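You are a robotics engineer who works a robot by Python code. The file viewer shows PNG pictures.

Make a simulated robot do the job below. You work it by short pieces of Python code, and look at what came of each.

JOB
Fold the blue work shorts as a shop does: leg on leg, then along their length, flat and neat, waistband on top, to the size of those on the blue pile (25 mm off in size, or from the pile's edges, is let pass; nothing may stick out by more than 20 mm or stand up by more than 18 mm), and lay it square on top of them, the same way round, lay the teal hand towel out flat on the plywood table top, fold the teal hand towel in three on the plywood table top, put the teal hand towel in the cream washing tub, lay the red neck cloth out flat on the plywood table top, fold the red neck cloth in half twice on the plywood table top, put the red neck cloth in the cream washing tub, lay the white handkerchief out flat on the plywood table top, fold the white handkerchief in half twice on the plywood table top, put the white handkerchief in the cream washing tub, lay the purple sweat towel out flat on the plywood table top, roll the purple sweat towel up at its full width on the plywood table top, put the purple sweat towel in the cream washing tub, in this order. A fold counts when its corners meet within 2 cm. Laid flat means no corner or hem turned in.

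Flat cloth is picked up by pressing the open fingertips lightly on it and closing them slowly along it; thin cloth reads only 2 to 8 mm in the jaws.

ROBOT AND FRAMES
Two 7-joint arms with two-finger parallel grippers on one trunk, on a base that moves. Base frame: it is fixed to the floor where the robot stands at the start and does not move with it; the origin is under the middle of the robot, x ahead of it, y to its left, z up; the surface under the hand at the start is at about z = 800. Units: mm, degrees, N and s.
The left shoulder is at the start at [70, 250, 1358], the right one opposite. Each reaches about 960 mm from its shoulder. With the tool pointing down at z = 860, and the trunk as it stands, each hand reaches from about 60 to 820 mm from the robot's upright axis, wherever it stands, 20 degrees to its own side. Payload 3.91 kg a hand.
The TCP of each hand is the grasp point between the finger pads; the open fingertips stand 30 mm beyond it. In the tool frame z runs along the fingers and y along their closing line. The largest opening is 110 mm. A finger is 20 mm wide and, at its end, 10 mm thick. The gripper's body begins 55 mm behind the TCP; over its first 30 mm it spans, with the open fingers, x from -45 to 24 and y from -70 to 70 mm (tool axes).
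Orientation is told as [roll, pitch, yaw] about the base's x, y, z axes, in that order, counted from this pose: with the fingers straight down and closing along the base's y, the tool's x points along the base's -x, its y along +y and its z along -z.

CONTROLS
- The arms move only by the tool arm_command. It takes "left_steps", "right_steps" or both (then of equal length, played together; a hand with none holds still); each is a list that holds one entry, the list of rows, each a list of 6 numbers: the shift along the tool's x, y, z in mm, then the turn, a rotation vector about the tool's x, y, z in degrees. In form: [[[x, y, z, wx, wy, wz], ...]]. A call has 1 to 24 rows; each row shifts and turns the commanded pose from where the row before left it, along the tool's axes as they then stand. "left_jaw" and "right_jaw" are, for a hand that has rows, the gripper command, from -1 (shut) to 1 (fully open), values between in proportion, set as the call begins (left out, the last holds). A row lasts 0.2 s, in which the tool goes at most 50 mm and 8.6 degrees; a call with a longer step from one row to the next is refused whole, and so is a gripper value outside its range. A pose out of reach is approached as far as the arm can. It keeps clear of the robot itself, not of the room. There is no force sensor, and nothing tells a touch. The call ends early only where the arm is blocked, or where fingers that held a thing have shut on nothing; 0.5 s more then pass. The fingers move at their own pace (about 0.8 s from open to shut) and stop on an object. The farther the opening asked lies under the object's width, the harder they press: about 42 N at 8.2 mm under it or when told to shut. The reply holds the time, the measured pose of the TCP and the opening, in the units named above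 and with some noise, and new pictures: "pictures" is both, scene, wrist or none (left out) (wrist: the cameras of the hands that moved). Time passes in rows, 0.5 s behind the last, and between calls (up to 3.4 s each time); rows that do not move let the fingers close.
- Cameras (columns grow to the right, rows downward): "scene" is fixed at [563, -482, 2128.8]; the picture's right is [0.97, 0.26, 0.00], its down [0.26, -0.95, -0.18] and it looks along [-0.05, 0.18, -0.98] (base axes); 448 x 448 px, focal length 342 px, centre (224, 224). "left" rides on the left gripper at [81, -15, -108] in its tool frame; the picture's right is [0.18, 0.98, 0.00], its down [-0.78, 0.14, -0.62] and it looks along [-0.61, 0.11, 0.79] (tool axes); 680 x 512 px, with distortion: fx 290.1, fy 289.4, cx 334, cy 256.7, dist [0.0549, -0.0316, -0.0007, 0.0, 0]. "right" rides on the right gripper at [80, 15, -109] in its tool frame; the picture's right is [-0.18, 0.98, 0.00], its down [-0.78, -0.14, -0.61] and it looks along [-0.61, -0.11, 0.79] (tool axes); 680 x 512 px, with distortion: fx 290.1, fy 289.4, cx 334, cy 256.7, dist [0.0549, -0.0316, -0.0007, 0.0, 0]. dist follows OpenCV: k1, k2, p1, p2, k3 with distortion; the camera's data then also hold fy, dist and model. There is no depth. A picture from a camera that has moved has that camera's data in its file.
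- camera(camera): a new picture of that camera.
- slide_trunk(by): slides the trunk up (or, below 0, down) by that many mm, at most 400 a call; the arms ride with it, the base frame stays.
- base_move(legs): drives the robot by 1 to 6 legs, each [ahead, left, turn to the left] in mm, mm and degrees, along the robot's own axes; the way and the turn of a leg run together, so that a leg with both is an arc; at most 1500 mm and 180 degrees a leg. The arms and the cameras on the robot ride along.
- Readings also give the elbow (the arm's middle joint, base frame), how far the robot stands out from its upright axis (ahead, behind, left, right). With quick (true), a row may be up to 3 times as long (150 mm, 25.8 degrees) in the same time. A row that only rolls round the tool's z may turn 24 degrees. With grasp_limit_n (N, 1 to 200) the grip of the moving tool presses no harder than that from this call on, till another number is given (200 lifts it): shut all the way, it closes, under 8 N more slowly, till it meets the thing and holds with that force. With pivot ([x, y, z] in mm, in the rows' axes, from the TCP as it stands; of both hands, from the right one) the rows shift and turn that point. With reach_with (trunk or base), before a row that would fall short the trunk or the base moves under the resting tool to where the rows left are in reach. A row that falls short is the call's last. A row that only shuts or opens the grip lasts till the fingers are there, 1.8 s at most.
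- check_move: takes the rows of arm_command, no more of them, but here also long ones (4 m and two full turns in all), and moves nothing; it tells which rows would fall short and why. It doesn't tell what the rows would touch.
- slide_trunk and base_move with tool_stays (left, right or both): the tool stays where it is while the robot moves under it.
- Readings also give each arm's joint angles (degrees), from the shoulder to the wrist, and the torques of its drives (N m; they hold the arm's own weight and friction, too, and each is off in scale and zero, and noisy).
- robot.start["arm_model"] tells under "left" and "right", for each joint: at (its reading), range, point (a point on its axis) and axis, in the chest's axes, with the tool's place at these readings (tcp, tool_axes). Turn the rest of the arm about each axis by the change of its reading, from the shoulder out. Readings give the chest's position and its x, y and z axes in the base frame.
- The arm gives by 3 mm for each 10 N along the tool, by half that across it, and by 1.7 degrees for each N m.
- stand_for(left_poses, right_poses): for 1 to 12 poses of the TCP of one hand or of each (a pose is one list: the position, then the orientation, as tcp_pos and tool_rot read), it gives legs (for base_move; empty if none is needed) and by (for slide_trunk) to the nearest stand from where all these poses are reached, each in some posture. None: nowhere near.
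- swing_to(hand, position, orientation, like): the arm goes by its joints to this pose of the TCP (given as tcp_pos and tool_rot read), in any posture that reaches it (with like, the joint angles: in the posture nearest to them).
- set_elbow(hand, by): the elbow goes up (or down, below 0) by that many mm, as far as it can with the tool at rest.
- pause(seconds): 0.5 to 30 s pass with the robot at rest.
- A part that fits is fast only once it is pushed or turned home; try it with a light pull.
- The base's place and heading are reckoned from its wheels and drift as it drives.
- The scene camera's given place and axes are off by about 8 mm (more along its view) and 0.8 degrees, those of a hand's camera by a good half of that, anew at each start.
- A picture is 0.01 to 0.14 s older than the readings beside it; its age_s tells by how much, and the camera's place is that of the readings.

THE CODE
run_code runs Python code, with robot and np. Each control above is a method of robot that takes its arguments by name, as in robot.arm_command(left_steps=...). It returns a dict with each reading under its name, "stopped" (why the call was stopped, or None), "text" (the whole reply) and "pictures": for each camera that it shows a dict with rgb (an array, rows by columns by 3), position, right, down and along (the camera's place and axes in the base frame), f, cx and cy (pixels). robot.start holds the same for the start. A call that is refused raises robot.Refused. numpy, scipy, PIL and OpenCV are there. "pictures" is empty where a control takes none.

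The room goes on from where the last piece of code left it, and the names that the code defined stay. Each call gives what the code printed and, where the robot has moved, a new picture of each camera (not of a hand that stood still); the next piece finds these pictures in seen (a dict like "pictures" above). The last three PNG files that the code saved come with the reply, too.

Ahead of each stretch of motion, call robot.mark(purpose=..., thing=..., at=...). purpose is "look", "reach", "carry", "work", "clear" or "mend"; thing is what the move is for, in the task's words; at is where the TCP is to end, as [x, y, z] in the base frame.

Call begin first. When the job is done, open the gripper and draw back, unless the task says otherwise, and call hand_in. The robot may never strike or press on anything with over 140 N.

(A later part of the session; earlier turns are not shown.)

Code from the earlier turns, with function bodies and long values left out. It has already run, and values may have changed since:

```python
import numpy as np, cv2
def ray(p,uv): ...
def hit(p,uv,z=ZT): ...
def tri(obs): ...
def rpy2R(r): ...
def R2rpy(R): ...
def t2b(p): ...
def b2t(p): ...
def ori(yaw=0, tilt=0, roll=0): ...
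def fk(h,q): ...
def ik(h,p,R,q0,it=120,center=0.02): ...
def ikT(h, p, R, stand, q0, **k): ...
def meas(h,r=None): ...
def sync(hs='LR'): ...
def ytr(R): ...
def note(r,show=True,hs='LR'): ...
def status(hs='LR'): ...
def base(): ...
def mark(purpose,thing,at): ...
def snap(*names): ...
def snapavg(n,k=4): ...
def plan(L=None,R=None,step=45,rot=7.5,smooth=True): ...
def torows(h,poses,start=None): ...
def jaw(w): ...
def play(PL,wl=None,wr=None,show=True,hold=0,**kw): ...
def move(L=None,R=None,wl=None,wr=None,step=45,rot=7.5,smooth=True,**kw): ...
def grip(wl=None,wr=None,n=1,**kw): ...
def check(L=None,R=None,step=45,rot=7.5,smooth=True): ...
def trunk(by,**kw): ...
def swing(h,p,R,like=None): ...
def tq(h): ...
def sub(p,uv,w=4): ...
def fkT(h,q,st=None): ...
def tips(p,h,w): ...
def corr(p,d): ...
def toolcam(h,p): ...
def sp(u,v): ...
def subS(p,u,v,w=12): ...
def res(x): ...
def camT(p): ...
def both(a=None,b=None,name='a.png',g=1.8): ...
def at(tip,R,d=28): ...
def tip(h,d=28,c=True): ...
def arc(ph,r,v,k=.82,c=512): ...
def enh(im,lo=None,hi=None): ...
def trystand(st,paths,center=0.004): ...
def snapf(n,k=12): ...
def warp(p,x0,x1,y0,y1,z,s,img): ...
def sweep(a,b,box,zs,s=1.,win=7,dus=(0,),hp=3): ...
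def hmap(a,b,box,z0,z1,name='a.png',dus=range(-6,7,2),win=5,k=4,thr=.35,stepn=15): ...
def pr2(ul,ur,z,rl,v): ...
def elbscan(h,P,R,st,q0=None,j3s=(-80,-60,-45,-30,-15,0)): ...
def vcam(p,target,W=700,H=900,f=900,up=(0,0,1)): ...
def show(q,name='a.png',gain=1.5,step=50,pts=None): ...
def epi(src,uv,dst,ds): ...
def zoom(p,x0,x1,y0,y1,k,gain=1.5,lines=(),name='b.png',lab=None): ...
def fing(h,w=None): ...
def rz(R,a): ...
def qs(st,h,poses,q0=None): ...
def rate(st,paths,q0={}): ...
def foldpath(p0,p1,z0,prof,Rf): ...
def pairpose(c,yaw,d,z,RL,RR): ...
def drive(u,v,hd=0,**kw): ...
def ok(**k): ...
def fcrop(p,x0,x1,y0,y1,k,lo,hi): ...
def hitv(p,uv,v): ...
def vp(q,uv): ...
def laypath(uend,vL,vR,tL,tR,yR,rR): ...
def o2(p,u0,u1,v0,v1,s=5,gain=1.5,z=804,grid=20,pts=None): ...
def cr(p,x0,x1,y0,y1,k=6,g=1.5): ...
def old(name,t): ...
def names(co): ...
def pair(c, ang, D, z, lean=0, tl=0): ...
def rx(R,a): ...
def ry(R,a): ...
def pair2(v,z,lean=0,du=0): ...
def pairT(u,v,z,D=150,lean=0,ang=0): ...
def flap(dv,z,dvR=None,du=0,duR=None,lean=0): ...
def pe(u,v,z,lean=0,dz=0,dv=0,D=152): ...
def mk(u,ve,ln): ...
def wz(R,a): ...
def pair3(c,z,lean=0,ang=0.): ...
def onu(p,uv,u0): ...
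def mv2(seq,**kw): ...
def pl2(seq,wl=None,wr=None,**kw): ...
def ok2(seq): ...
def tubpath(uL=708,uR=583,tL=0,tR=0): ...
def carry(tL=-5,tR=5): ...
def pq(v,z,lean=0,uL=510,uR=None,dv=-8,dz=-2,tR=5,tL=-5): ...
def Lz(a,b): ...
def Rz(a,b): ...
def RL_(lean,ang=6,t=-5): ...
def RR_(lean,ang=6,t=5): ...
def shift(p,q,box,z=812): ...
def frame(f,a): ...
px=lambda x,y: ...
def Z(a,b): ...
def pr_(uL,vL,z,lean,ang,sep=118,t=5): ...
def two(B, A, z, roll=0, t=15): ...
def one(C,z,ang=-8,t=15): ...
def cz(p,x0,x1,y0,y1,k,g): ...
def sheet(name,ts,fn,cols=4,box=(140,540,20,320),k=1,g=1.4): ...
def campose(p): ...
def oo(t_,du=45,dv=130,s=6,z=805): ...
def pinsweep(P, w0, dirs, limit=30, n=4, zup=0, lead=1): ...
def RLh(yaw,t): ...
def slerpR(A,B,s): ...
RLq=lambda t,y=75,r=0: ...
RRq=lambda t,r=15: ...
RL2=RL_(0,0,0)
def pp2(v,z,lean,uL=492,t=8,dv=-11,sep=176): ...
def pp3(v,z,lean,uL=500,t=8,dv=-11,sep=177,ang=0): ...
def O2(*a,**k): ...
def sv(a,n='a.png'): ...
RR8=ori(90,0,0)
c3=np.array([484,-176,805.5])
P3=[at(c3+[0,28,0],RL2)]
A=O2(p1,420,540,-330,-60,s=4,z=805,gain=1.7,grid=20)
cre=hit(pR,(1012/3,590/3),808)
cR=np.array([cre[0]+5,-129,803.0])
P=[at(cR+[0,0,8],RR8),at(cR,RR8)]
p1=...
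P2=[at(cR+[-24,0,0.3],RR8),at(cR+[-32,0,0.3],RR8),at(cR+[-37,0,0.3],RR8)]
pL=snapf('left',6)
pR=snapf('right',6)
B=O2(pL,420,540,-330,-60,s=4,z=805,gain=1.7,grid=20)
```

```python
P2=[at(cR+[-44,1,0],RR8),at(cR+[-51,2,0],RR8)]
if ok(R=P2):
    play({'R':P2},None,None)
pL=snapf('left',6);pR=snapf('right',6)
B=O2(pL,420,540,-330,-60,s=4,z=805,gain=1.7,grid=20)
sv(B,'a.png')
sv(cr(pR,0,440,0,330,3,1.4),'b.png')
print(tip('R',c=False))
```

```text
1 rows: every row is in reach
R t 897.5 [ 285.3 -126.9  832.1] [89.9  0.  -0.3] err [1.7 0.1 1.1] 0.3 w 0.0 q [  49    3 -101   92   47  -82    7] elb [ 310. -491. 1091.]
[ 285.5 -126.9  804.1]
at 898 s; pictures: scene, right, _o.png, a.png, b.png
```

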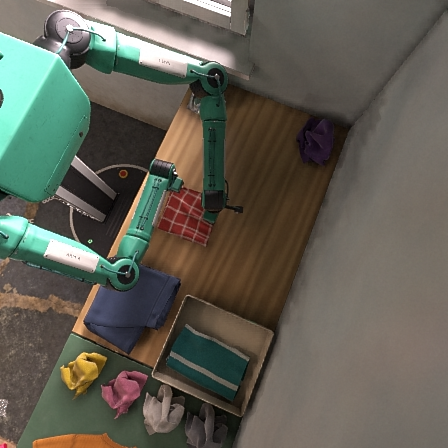

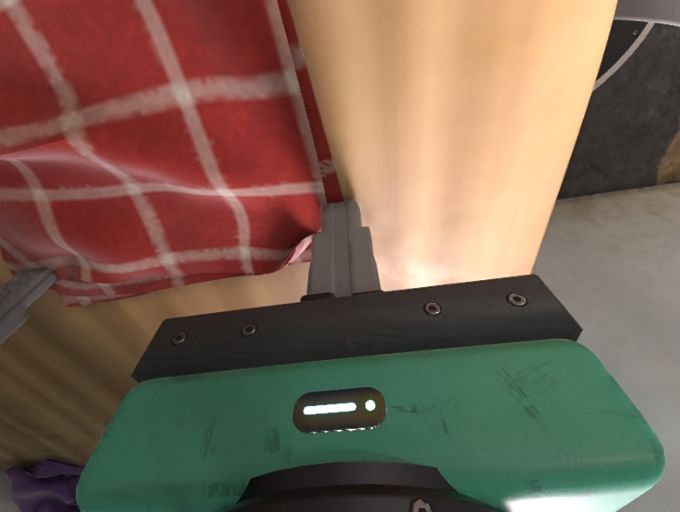

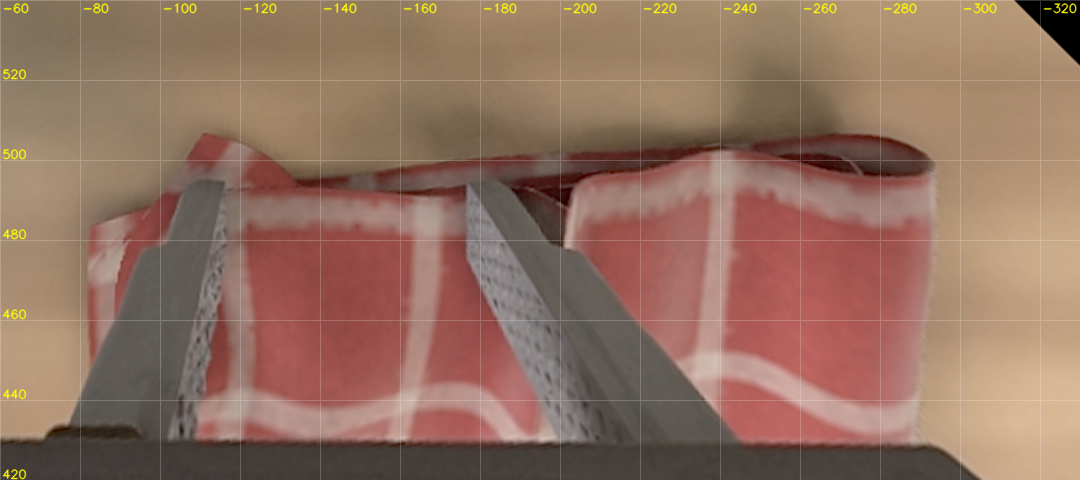

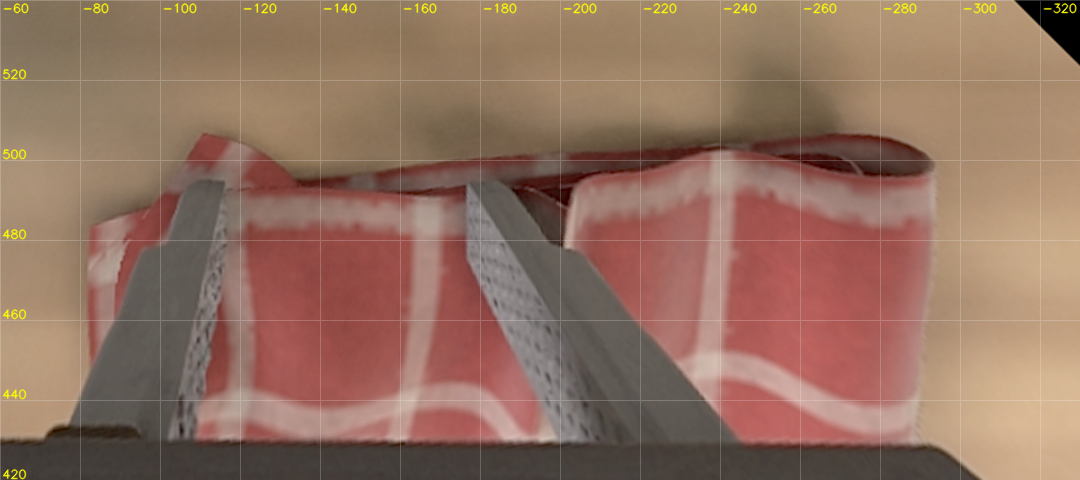

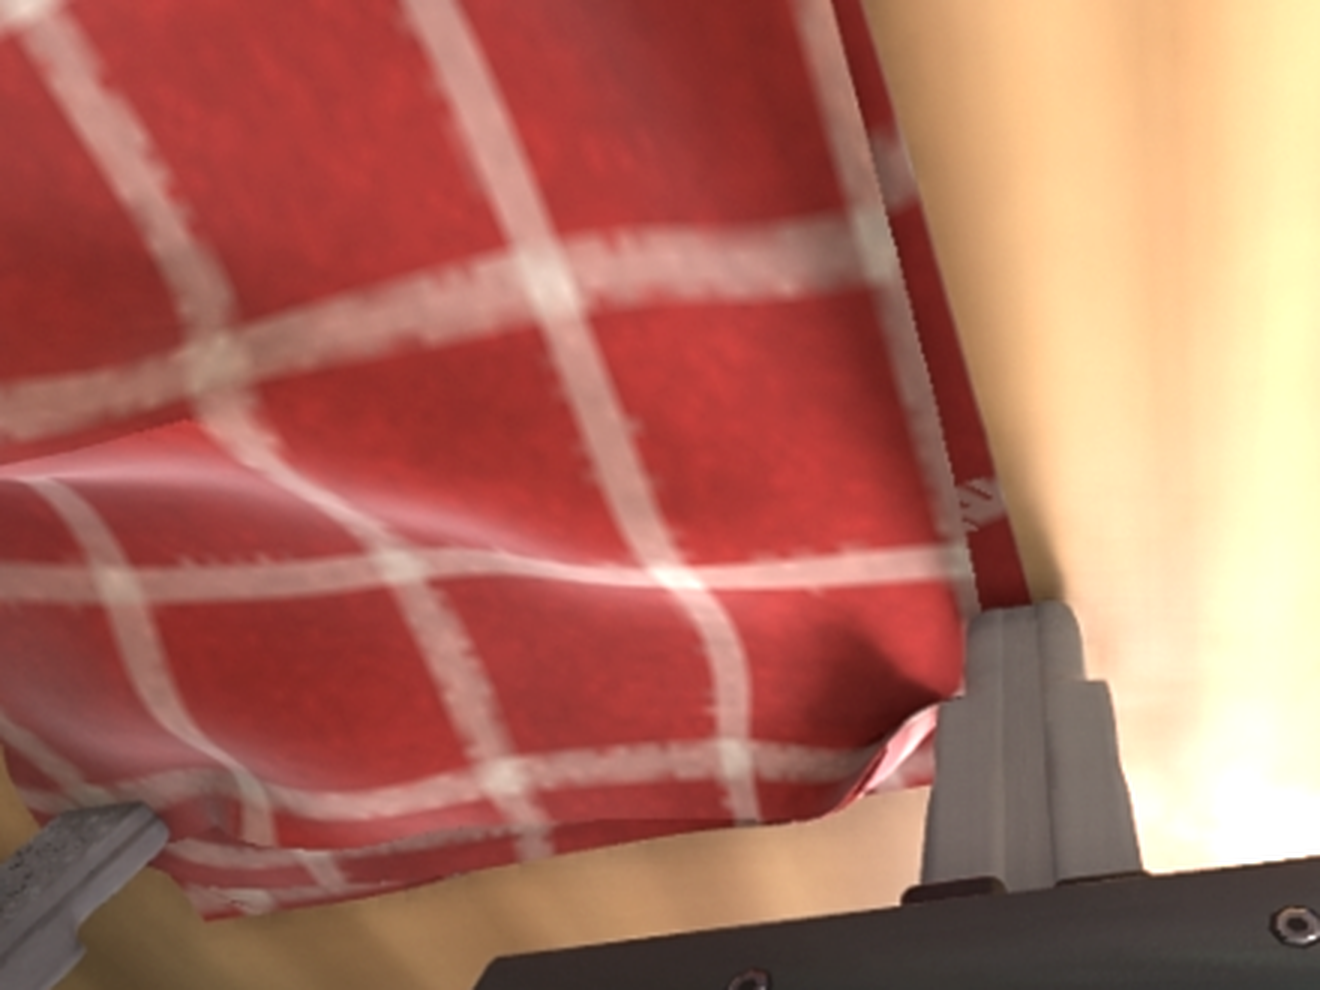

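```python
r0=tip('R');l0=tip('L')
RR9=rx(ori(90,0,0),8)
PR=[at(r0+[0,0,10],RR8),at(r0+[5,-8,35],RR8),at(r0+[25,-35,65],slerpR(RR8,RR9,.3)),at(r0+[50,-65,85],slerpR(RR8,RR9,.6)),at(r0+[75,-95,95],RR9)]
PL=[at(l0,RL2),at(l0+[0,1,10],RL2),at(l0+[0,4,30],RL2),at(l0+[0,8,50],RL2),at(l0+[0,10,60],RL2)]
if ok(L=PL,R=PR):
    mark('clear','red neck cloth',PL[-1][0])
    play({'L':PL,'R':PR},None,None,hold=1)
pL=snapf('left',6);pR=snapf('right',6)
B=O2(pL,400,540,-330,-60,s=4,z=805,gain=1.7,grid=20)
sv(B,'a.png')
sv(cr(pR,0,520,0,330,2,1.4),'b.png')
print(tip('R',c=False))
```

```text
4 rows: every row is in reach
L t 899.2 [ 484.  -137.1  893.9] [180.   -0.    0.2] err [0.  0.9 0.4] 0.2 w 60.2 q [  64   29  -96   93   65  -73 -111] elb [ 337.  185. 1200.]
R t 899.2 [ 359.4 -225.8  926.2] [90.   7.9 -0.2] err [0.8 0.1 0.5] 0.2 w 0.0 q [ 57  22 -93 109  56 -78  -1] elb [ 329. -621. 1152.]
[ 359.4 -222.   898.5]
at 899 s; pictures: scene, right, left, _o.png, a.png, b.png
```

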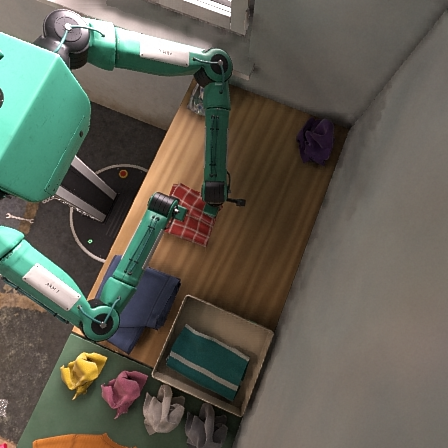

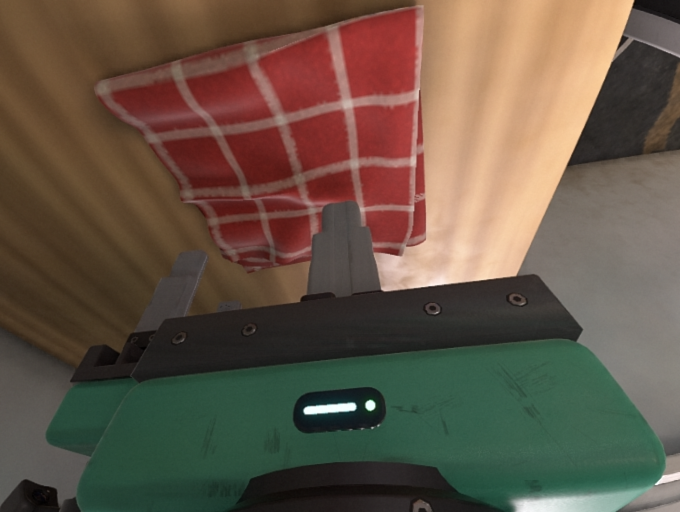

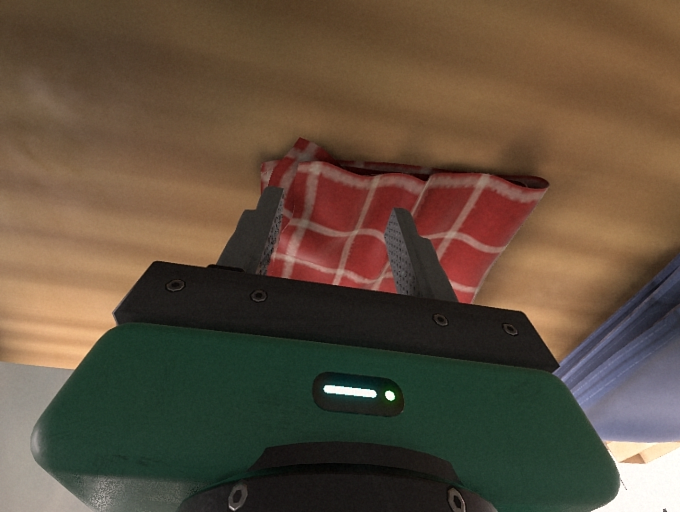

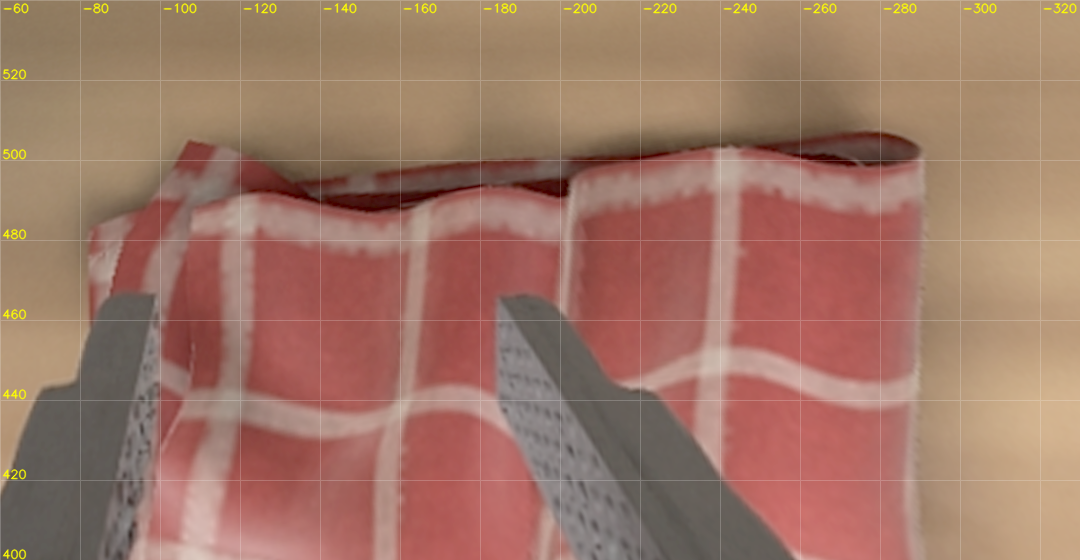

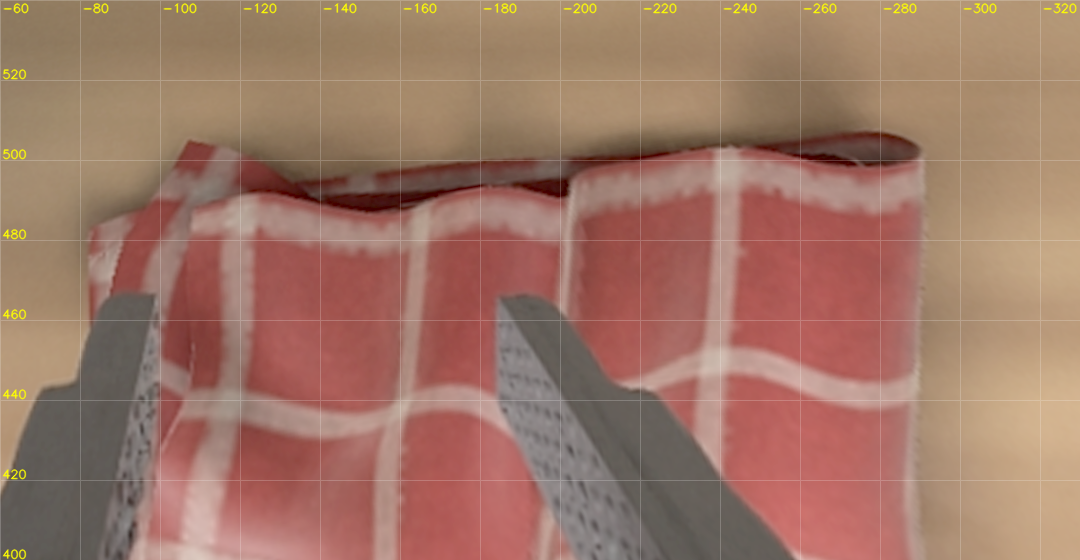

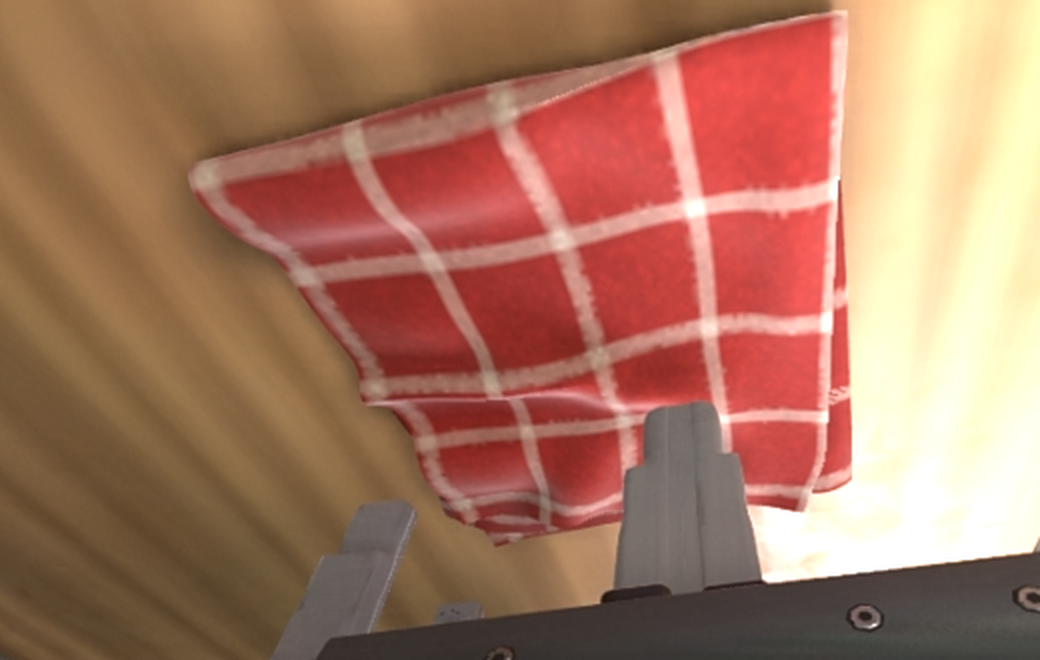

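```python
sv(O2(pR,260,540,-330,-60,s=4,z=807,gain=1.2,grid=20),'b.png')
pS=snapf('scene',8)
sv(O2(pS,240,560,-340,-40,s=3,z=806,gain=1.3,grid=20),'c.png')
```

```text
at 899 s; pictures: b.png, _o.png, c.png
```

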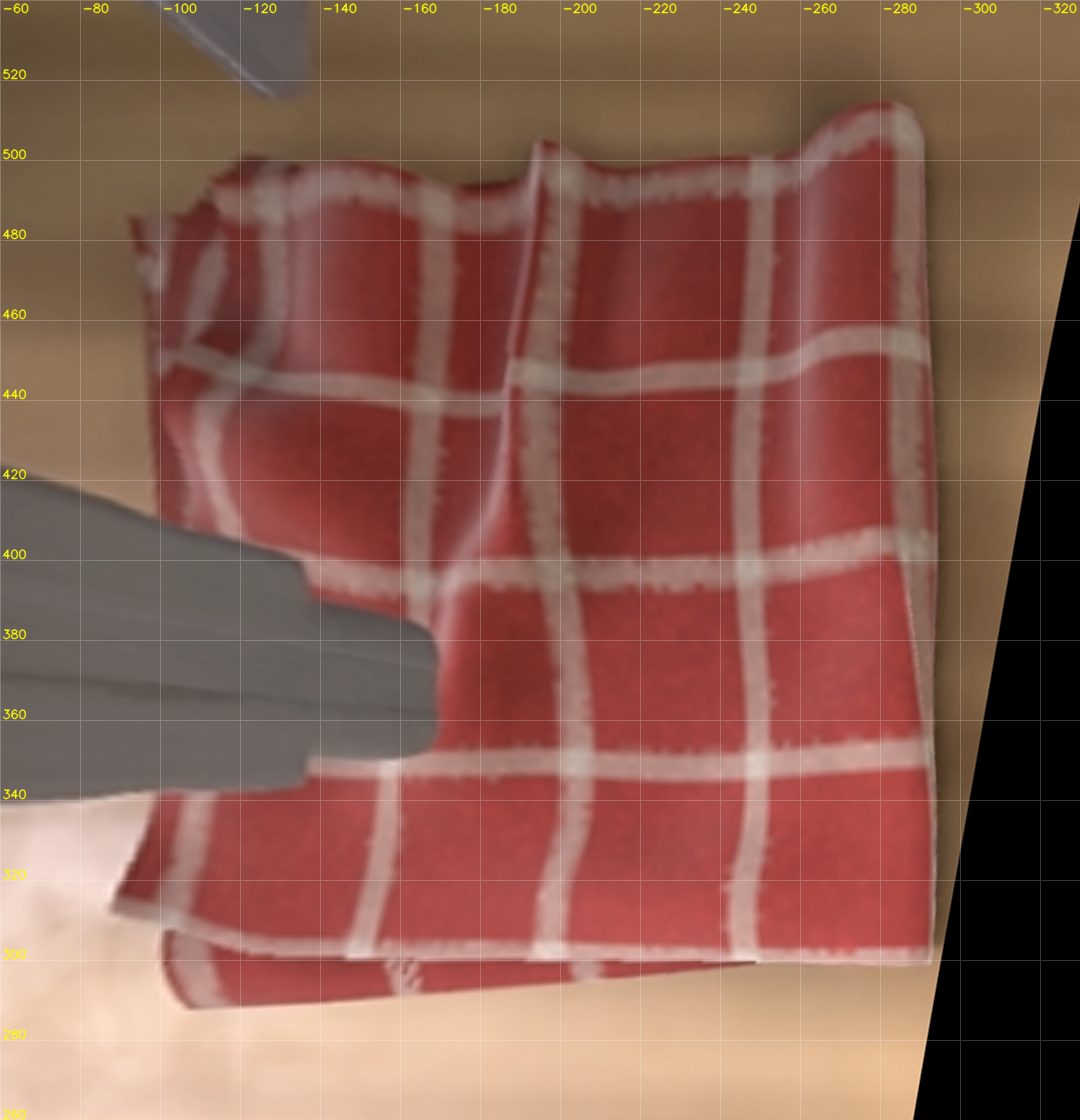

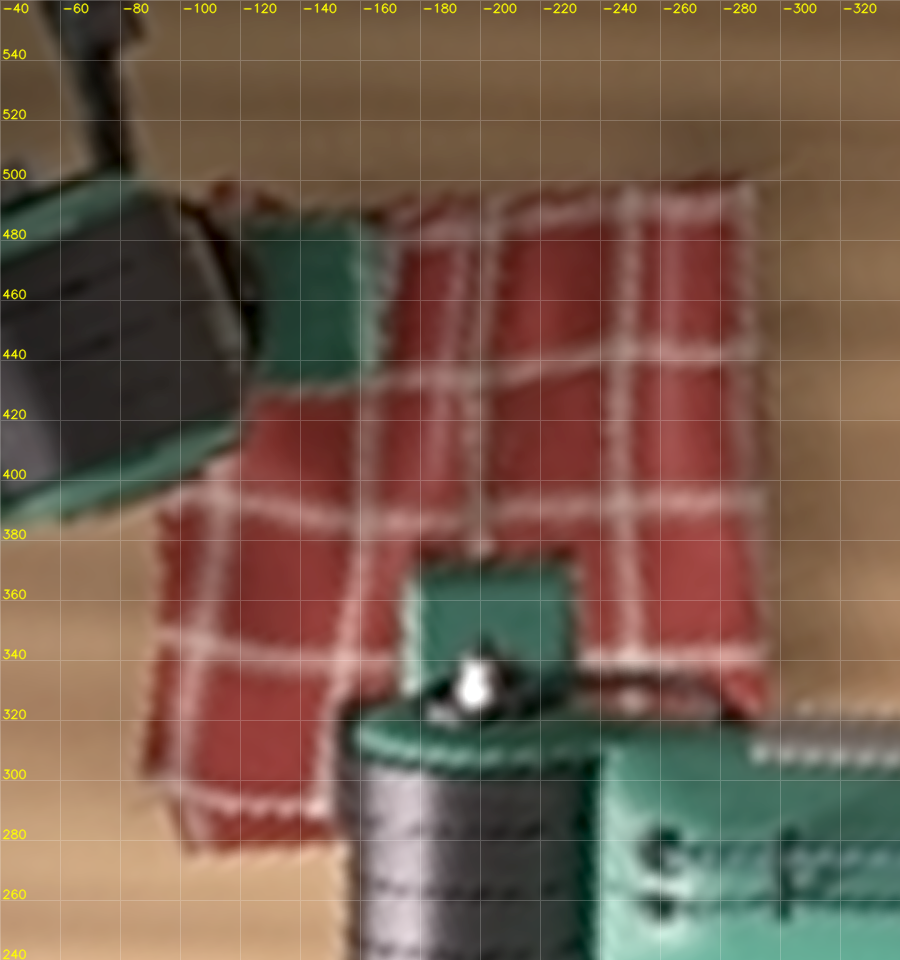

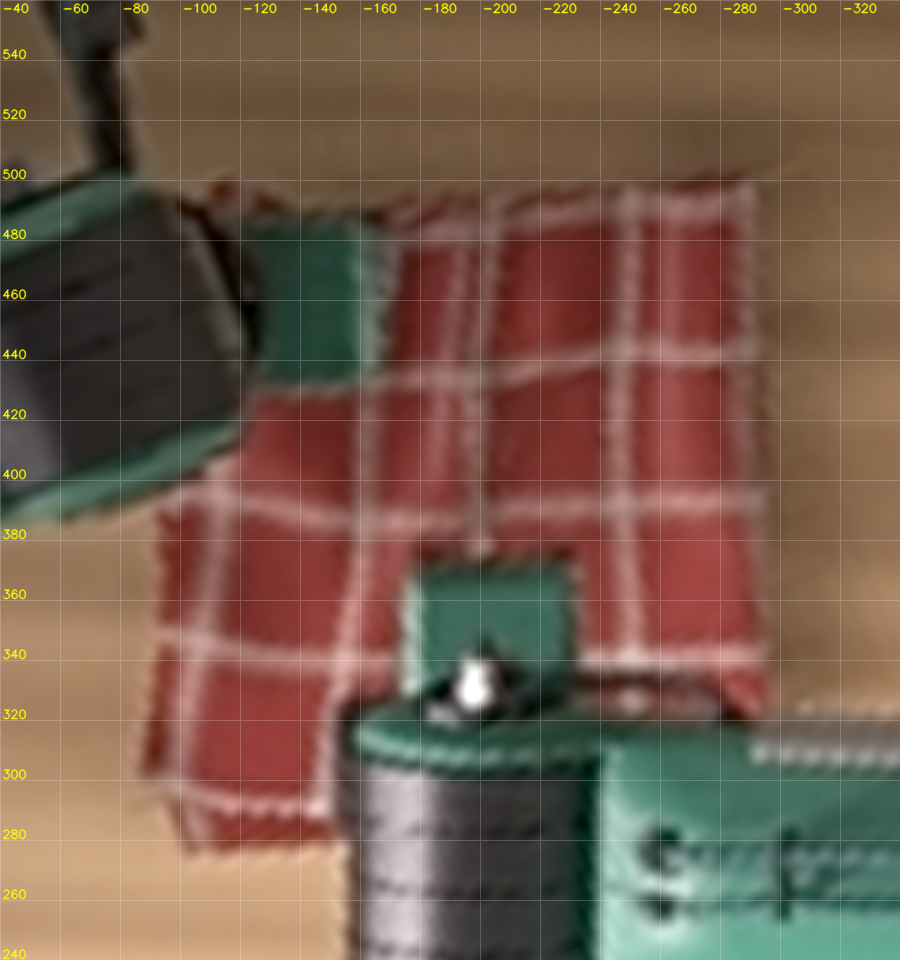

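```python
cL=np.array([483,-80,805.3]);cR=np.array([316,-87,802.0])
mark('mend','red neck cloth: free corners',at(cR,RR8)[0])
if ok(L=[at(cL+[0,0,14],RL2)],R=[at(cR+[0,0,18],RR8)]):
    r0=tip('R');l0=tip('L')
    n=5
    PR=[at(r0+(cR+[0,0,20]-r0)*np.array([s,s,s**1.5]),slerpR(RR9,RR8,s)) for s in (.15,.42,.7,.92,1)]
    PL=[at(l0+(cL+[0,0,14]-l0)*np.array([s,s,s**1.5]),RL2) for s in (.15,.42,.7,.92,1)]
    if ok(L=PL,R=PR): play({'L':PL,'R':PR},0,None,hold=1)
pL=snapf('left',6);pR=snapf('right',6)
A=O2(pL,440,530,-160,-50,s=7,z=805,gain=1.7,grid=10)
B=O2(pR,270,360,-160,-50,s=7,z=805,gain=1.2,grid=10)
sv(np.hstack([A,B]),'a.png')
print(tip('L',c=False),tip('R',c=False))
```

```text
4 rows: every row is in reach
4 rows: every row is in reach
L t 900.6 [482.9 -79.5 847.4] [179.9   0.1   0.1] err [-0.1  0.5  0.1] 0.2 w 0.0 q [  61   34  -97   90   64  -68 -117] elb [ 312.  214. 1189.]
R t 900.6 [317.1 -87.3 850.3] [90.   0.1 -0.1] err [ 1.1 -0.3  0.3] 0.1 w 0.0 q [ 51  -2 -98  85  51 -82   3] elb [ 319. -453. 1104.]
[482.9 -79.6 819.4] [317.2 -87.2 822.3]
at 901 s; pictures: scene, right, left, _o.png, a.png
```

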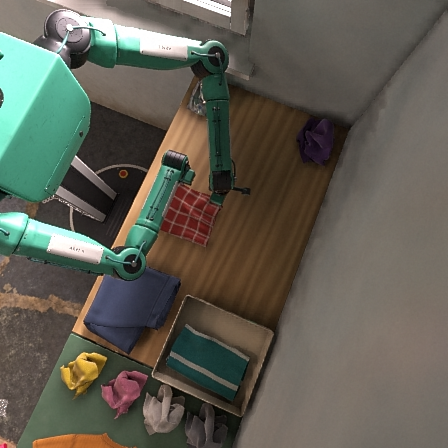

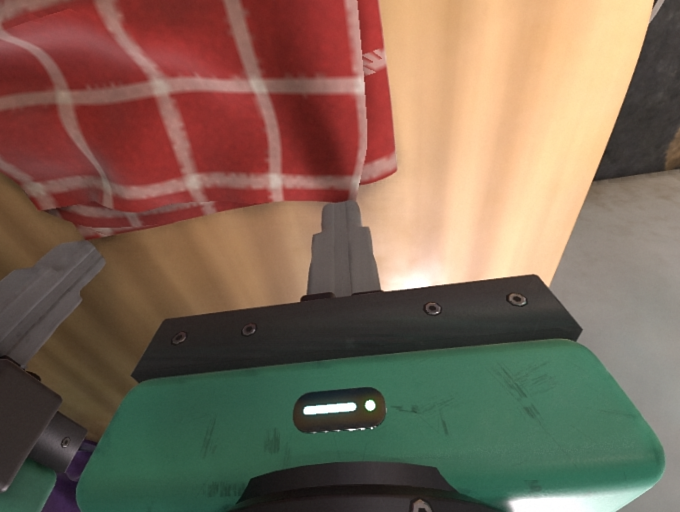

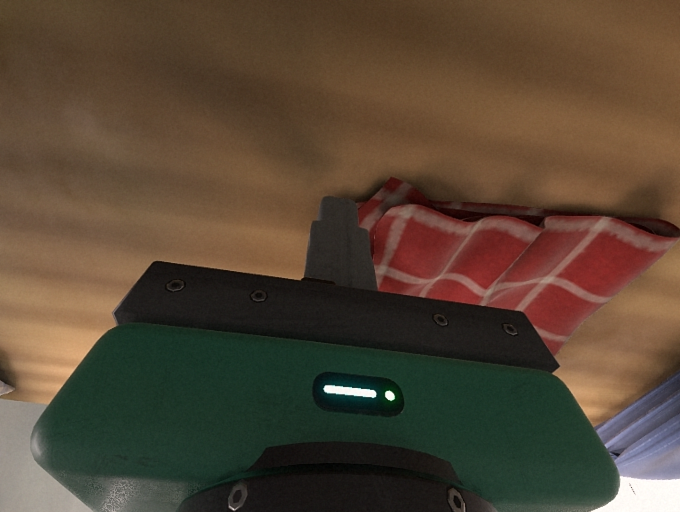

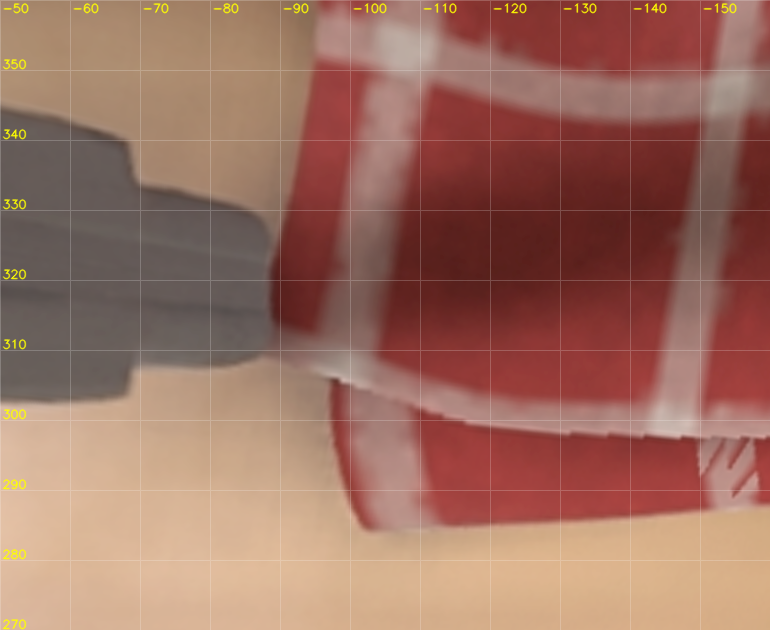

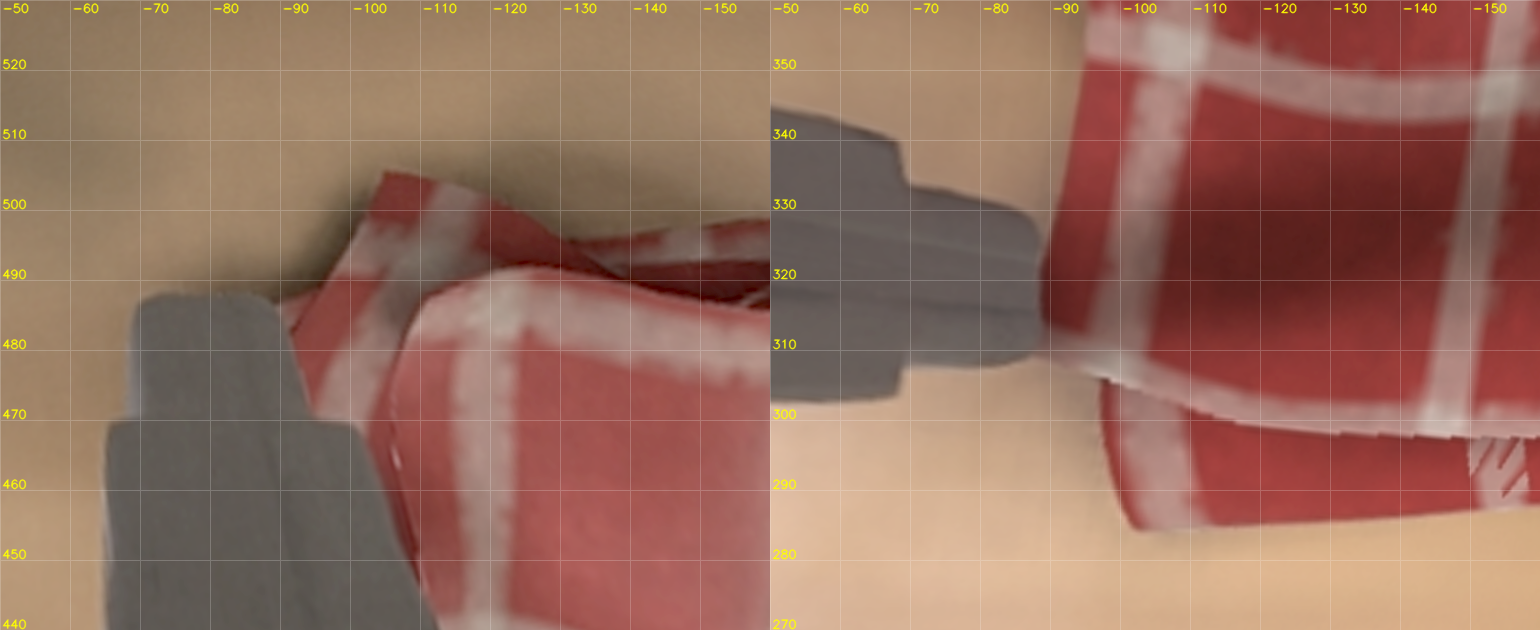

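```python
cL=np.array([482,-80.5,805.3]);cR=np.array([316,-89.5,802.0])
PL=[at(cL+[0,0,5],RL2),at(cL,RL2),at(cL,RL2),at(cL+[3,0,0],RL2),at(cL+[6,0,0],RL2),at(cL+[8,0,0],RL2)]
PR=[at(cR+[0,0,8],RR8),at(cR,RR8),at(cR,RR8),at(cR+[-6,0,0],RR8),at(cR+[-12,0,0],RR8),at(cR+[-17,0,0],RR8)]
if ok(L=PL,R=PR):
    mark('work','red neck cloth: free corners',PR[-1][0])
    play({'L':PL,'R':PR},None,None,hold=1)
pL=snapf('left',6);pR=snapf('right',6)
A=O2(pL,440,530,-200,-50,s=6,z=805,gain=1.7,grid=10)
B=O2(pR,270,510,-200,-50,s=4,z=805,gain=1.2,grid=20)
sv(A,'a.png');sv(B,'b.png')
print(tip('L',c=False),tip('R',c=False))
```

```text
1 rows: every row is in reach
L t 902.2 [488.8 -80.3 833.9] [-180.     0.3    0.2] err [-1.2  0.2  0.6] 0.4 w 0.0 q [  60   32  -97   87   64  -66 -118] elb [ 313.  207. 1182.]
R t 902.2 [301.5 -88.9 832.3] [90.1  0.1 -0.4] err [2.5 0.6 2.3] 0.4 w 0.0 q [  49   -2 -100   85   49  -80    5] elb [ 312. -453. 1097.]
[488.6 -80.4 805.9] [301.7 -88.9 804.3]
at 902 s; pictures: scene, right, left, _o.png, a.png, b.png
```

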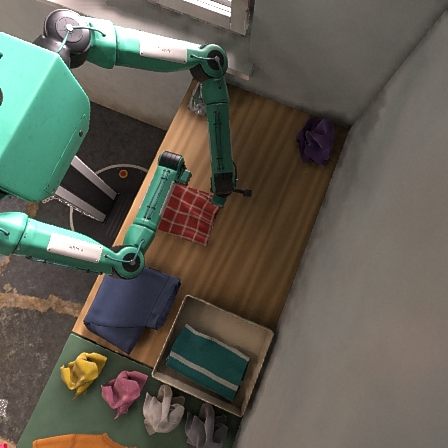

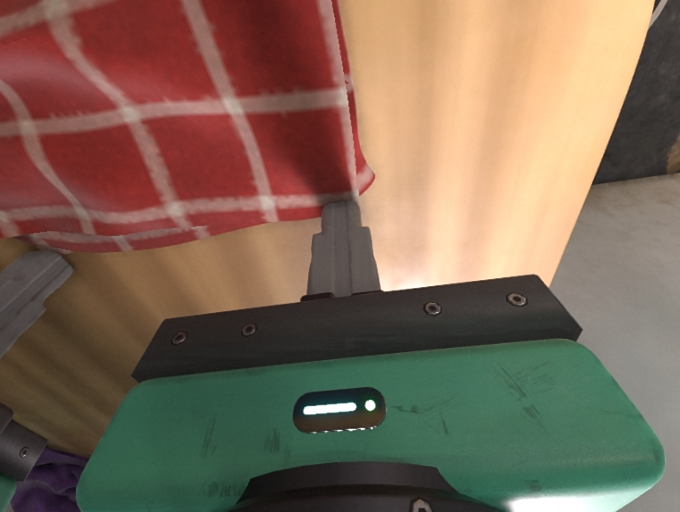

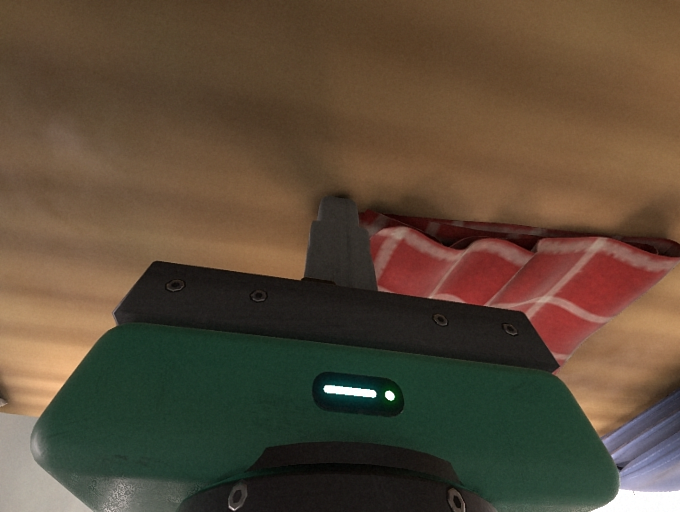

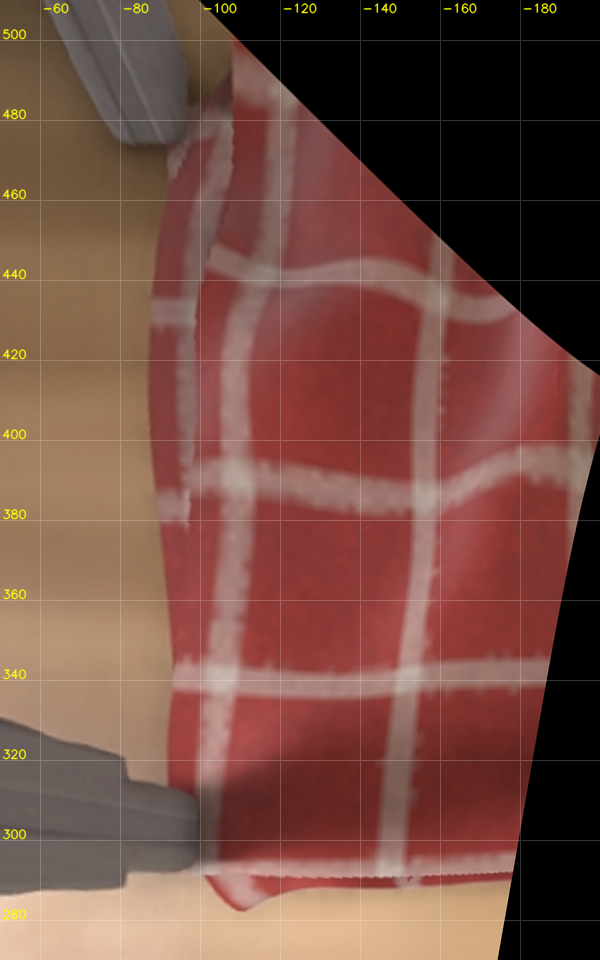

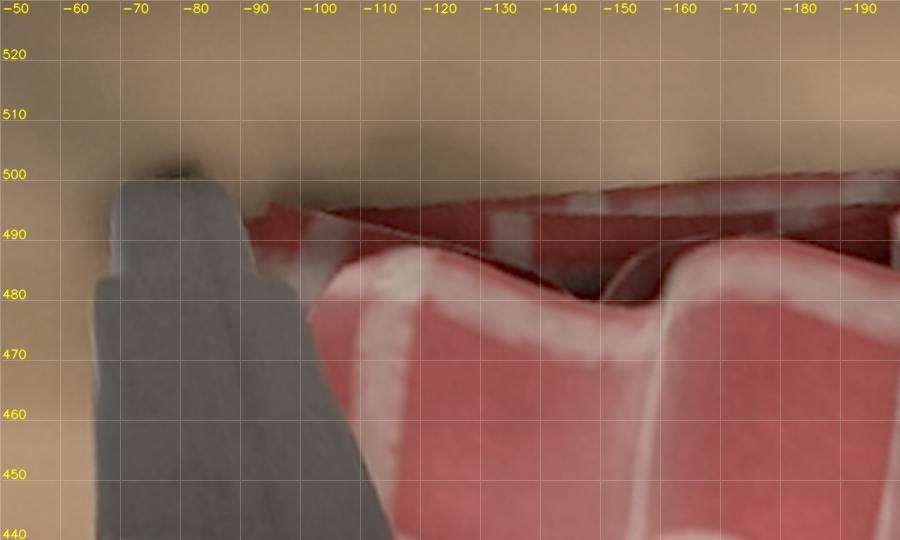

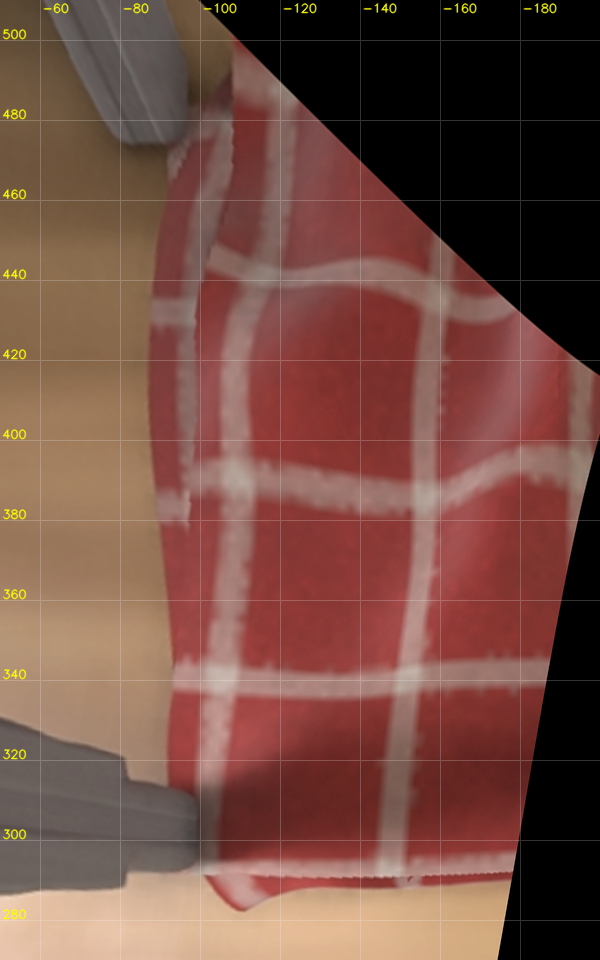

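```python
l0=tip('L')
cS=np.array([477,-118,808.3])
PL=[at(l0+[0,0,12],RL2),at((484,-88,832),RL2),at((478,-112,832),RL2),at(cS+[0,-2,10],RL2),at(cS,RL2),at(cS+[0,8,0],RL2),at(cS+[0,16,0],RL2),at(cS+[0,21,0],RL2)]
if ok(L=PL):
    mark('work','red neck cloth: top corners',PL[-1][0])
    play({'L':PL},None,None,hold=1)
pL=snapf('left',6);pR=snapf('right',6)
A=O2(pL,440,530,-300,-50,s=5,z=805,gain=1.7,grid=10)
B=O2(pR,270,510,-200,-50,s=4,z=805,gain=1.2,grid=20)
sv(A,'a.png');sv(B,'b.png')
print(tip('L',c=False),tip('R',c=False))
```

```text
3 rows: every row is in reach
L t 904.1 [476.9 -96.2 836.4] [179.9   0.1   0.1] err [-0.1  0.8  0.1] 0.2 w 0.0 q [  60   31  -98   89   63  -67 -115] elb [ 316.  202. 1181.]
[476.9 -96.2 808.4] [301.1 -88.8 804.3]
at 904 s; pictures: scene, left, _o.png, a.png, b.png
```

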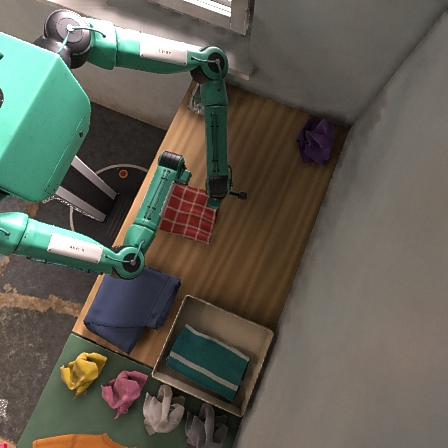

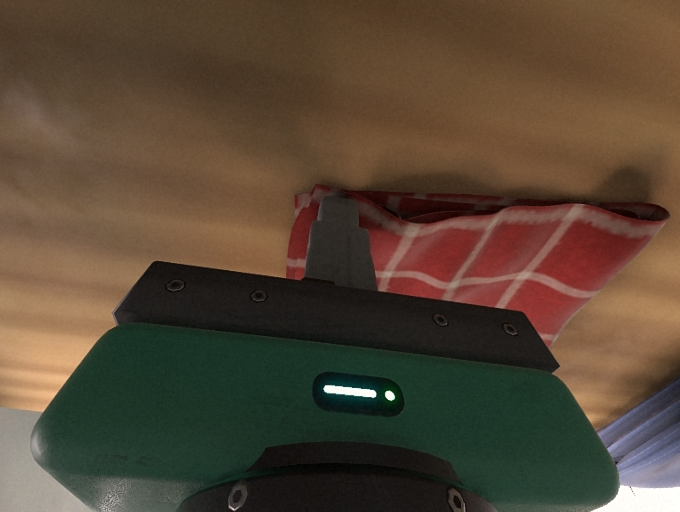

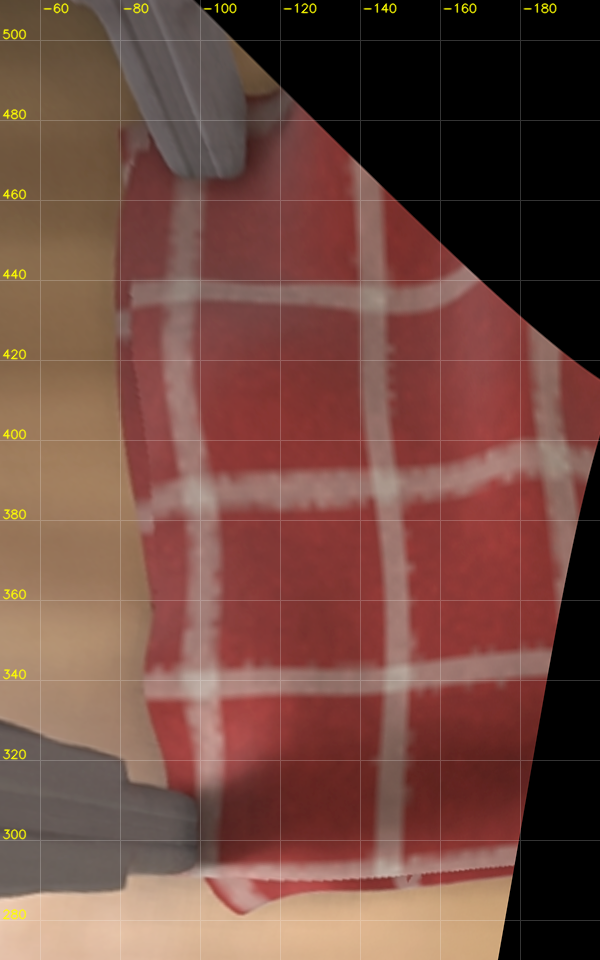

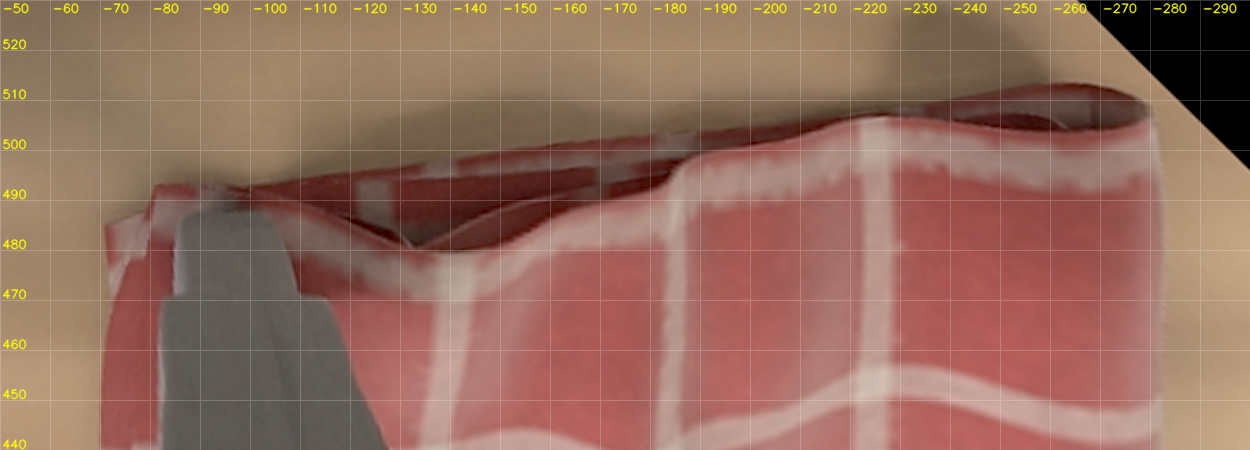

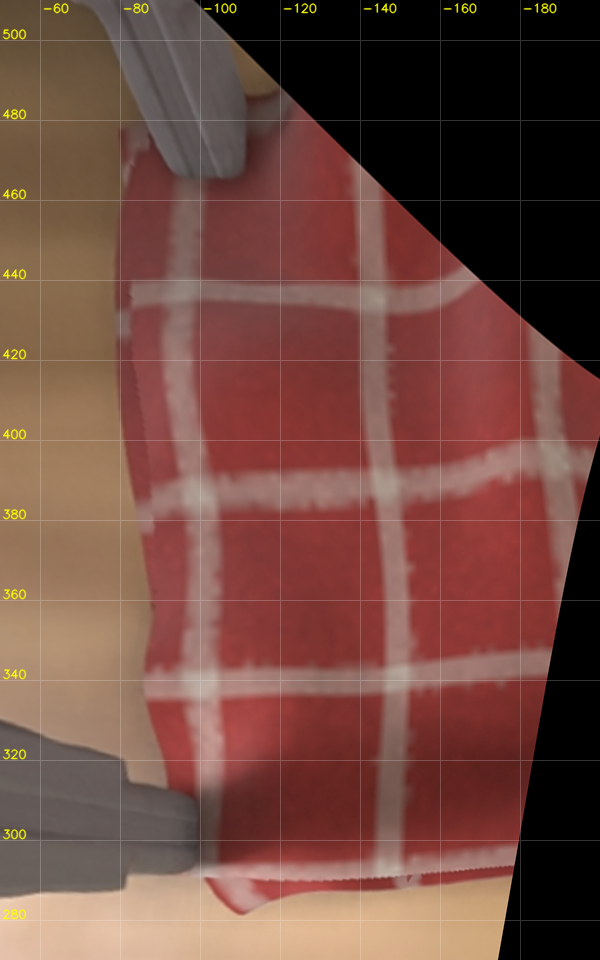

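```python
l0=tip('L');r0=tip('R')
PL=[at(l0+[-1,5,0.7],RL2),at(l0+[-2,10,0.8],RL2),at(l0+[-2,11,10],RL2),at(l0+[0,13,35],RL2),at(l0+[5,15,60],RL2),at(l0+[8,15,75],RL2)]
PR=[at(r0,RR8),at(r0,RR8),at(r0+[0,0,12],RR8),at(r0+[0,-3,40],RR8),at(r0+[5,-8,65],RR8),at(r0+[8,-12,78],RR8)]
if ok(L=PL,R=PR):
    mark('clear','red neck cloth',PL[-1][0])
    play({'L':PL,'R':PR},None,None)
    note(robot.pause(seconds=1.5),False)
pL=snapf('left',8);pR=snapf('right',8)
A=O2(pL,430,530,-300,-40,s=5,z=805,gain=1.7,grid=10)
B=O2(pR,260,510,-260,-40,s=4,z=805,gain=1.2,grid=20)
sv(A,'a.png');sv(B,'b.png')
```

```text
3 rows: every row is in reach
L t 906.2 [485.2 -81.4 911. ] [-180.     0.1    0.1] err [ 0.2  0.6 -0.3] 0.1 w 0.0 q [  65   36  -95   97   67  -73 -115] elb [ 317.  229. 1217.]
R t 906.2 [ 308.6 -101.7  908.1] [90.   0.2 -0.1] err [ 1.6 -0.2  0.1] 0.2 w 0.0 q [ 54   0 -96  95  53 -88   7] elb [ 334. -472. 1122.]
at 908 s; pictures: scene, right, left, _o.png, a.png, b.png
```

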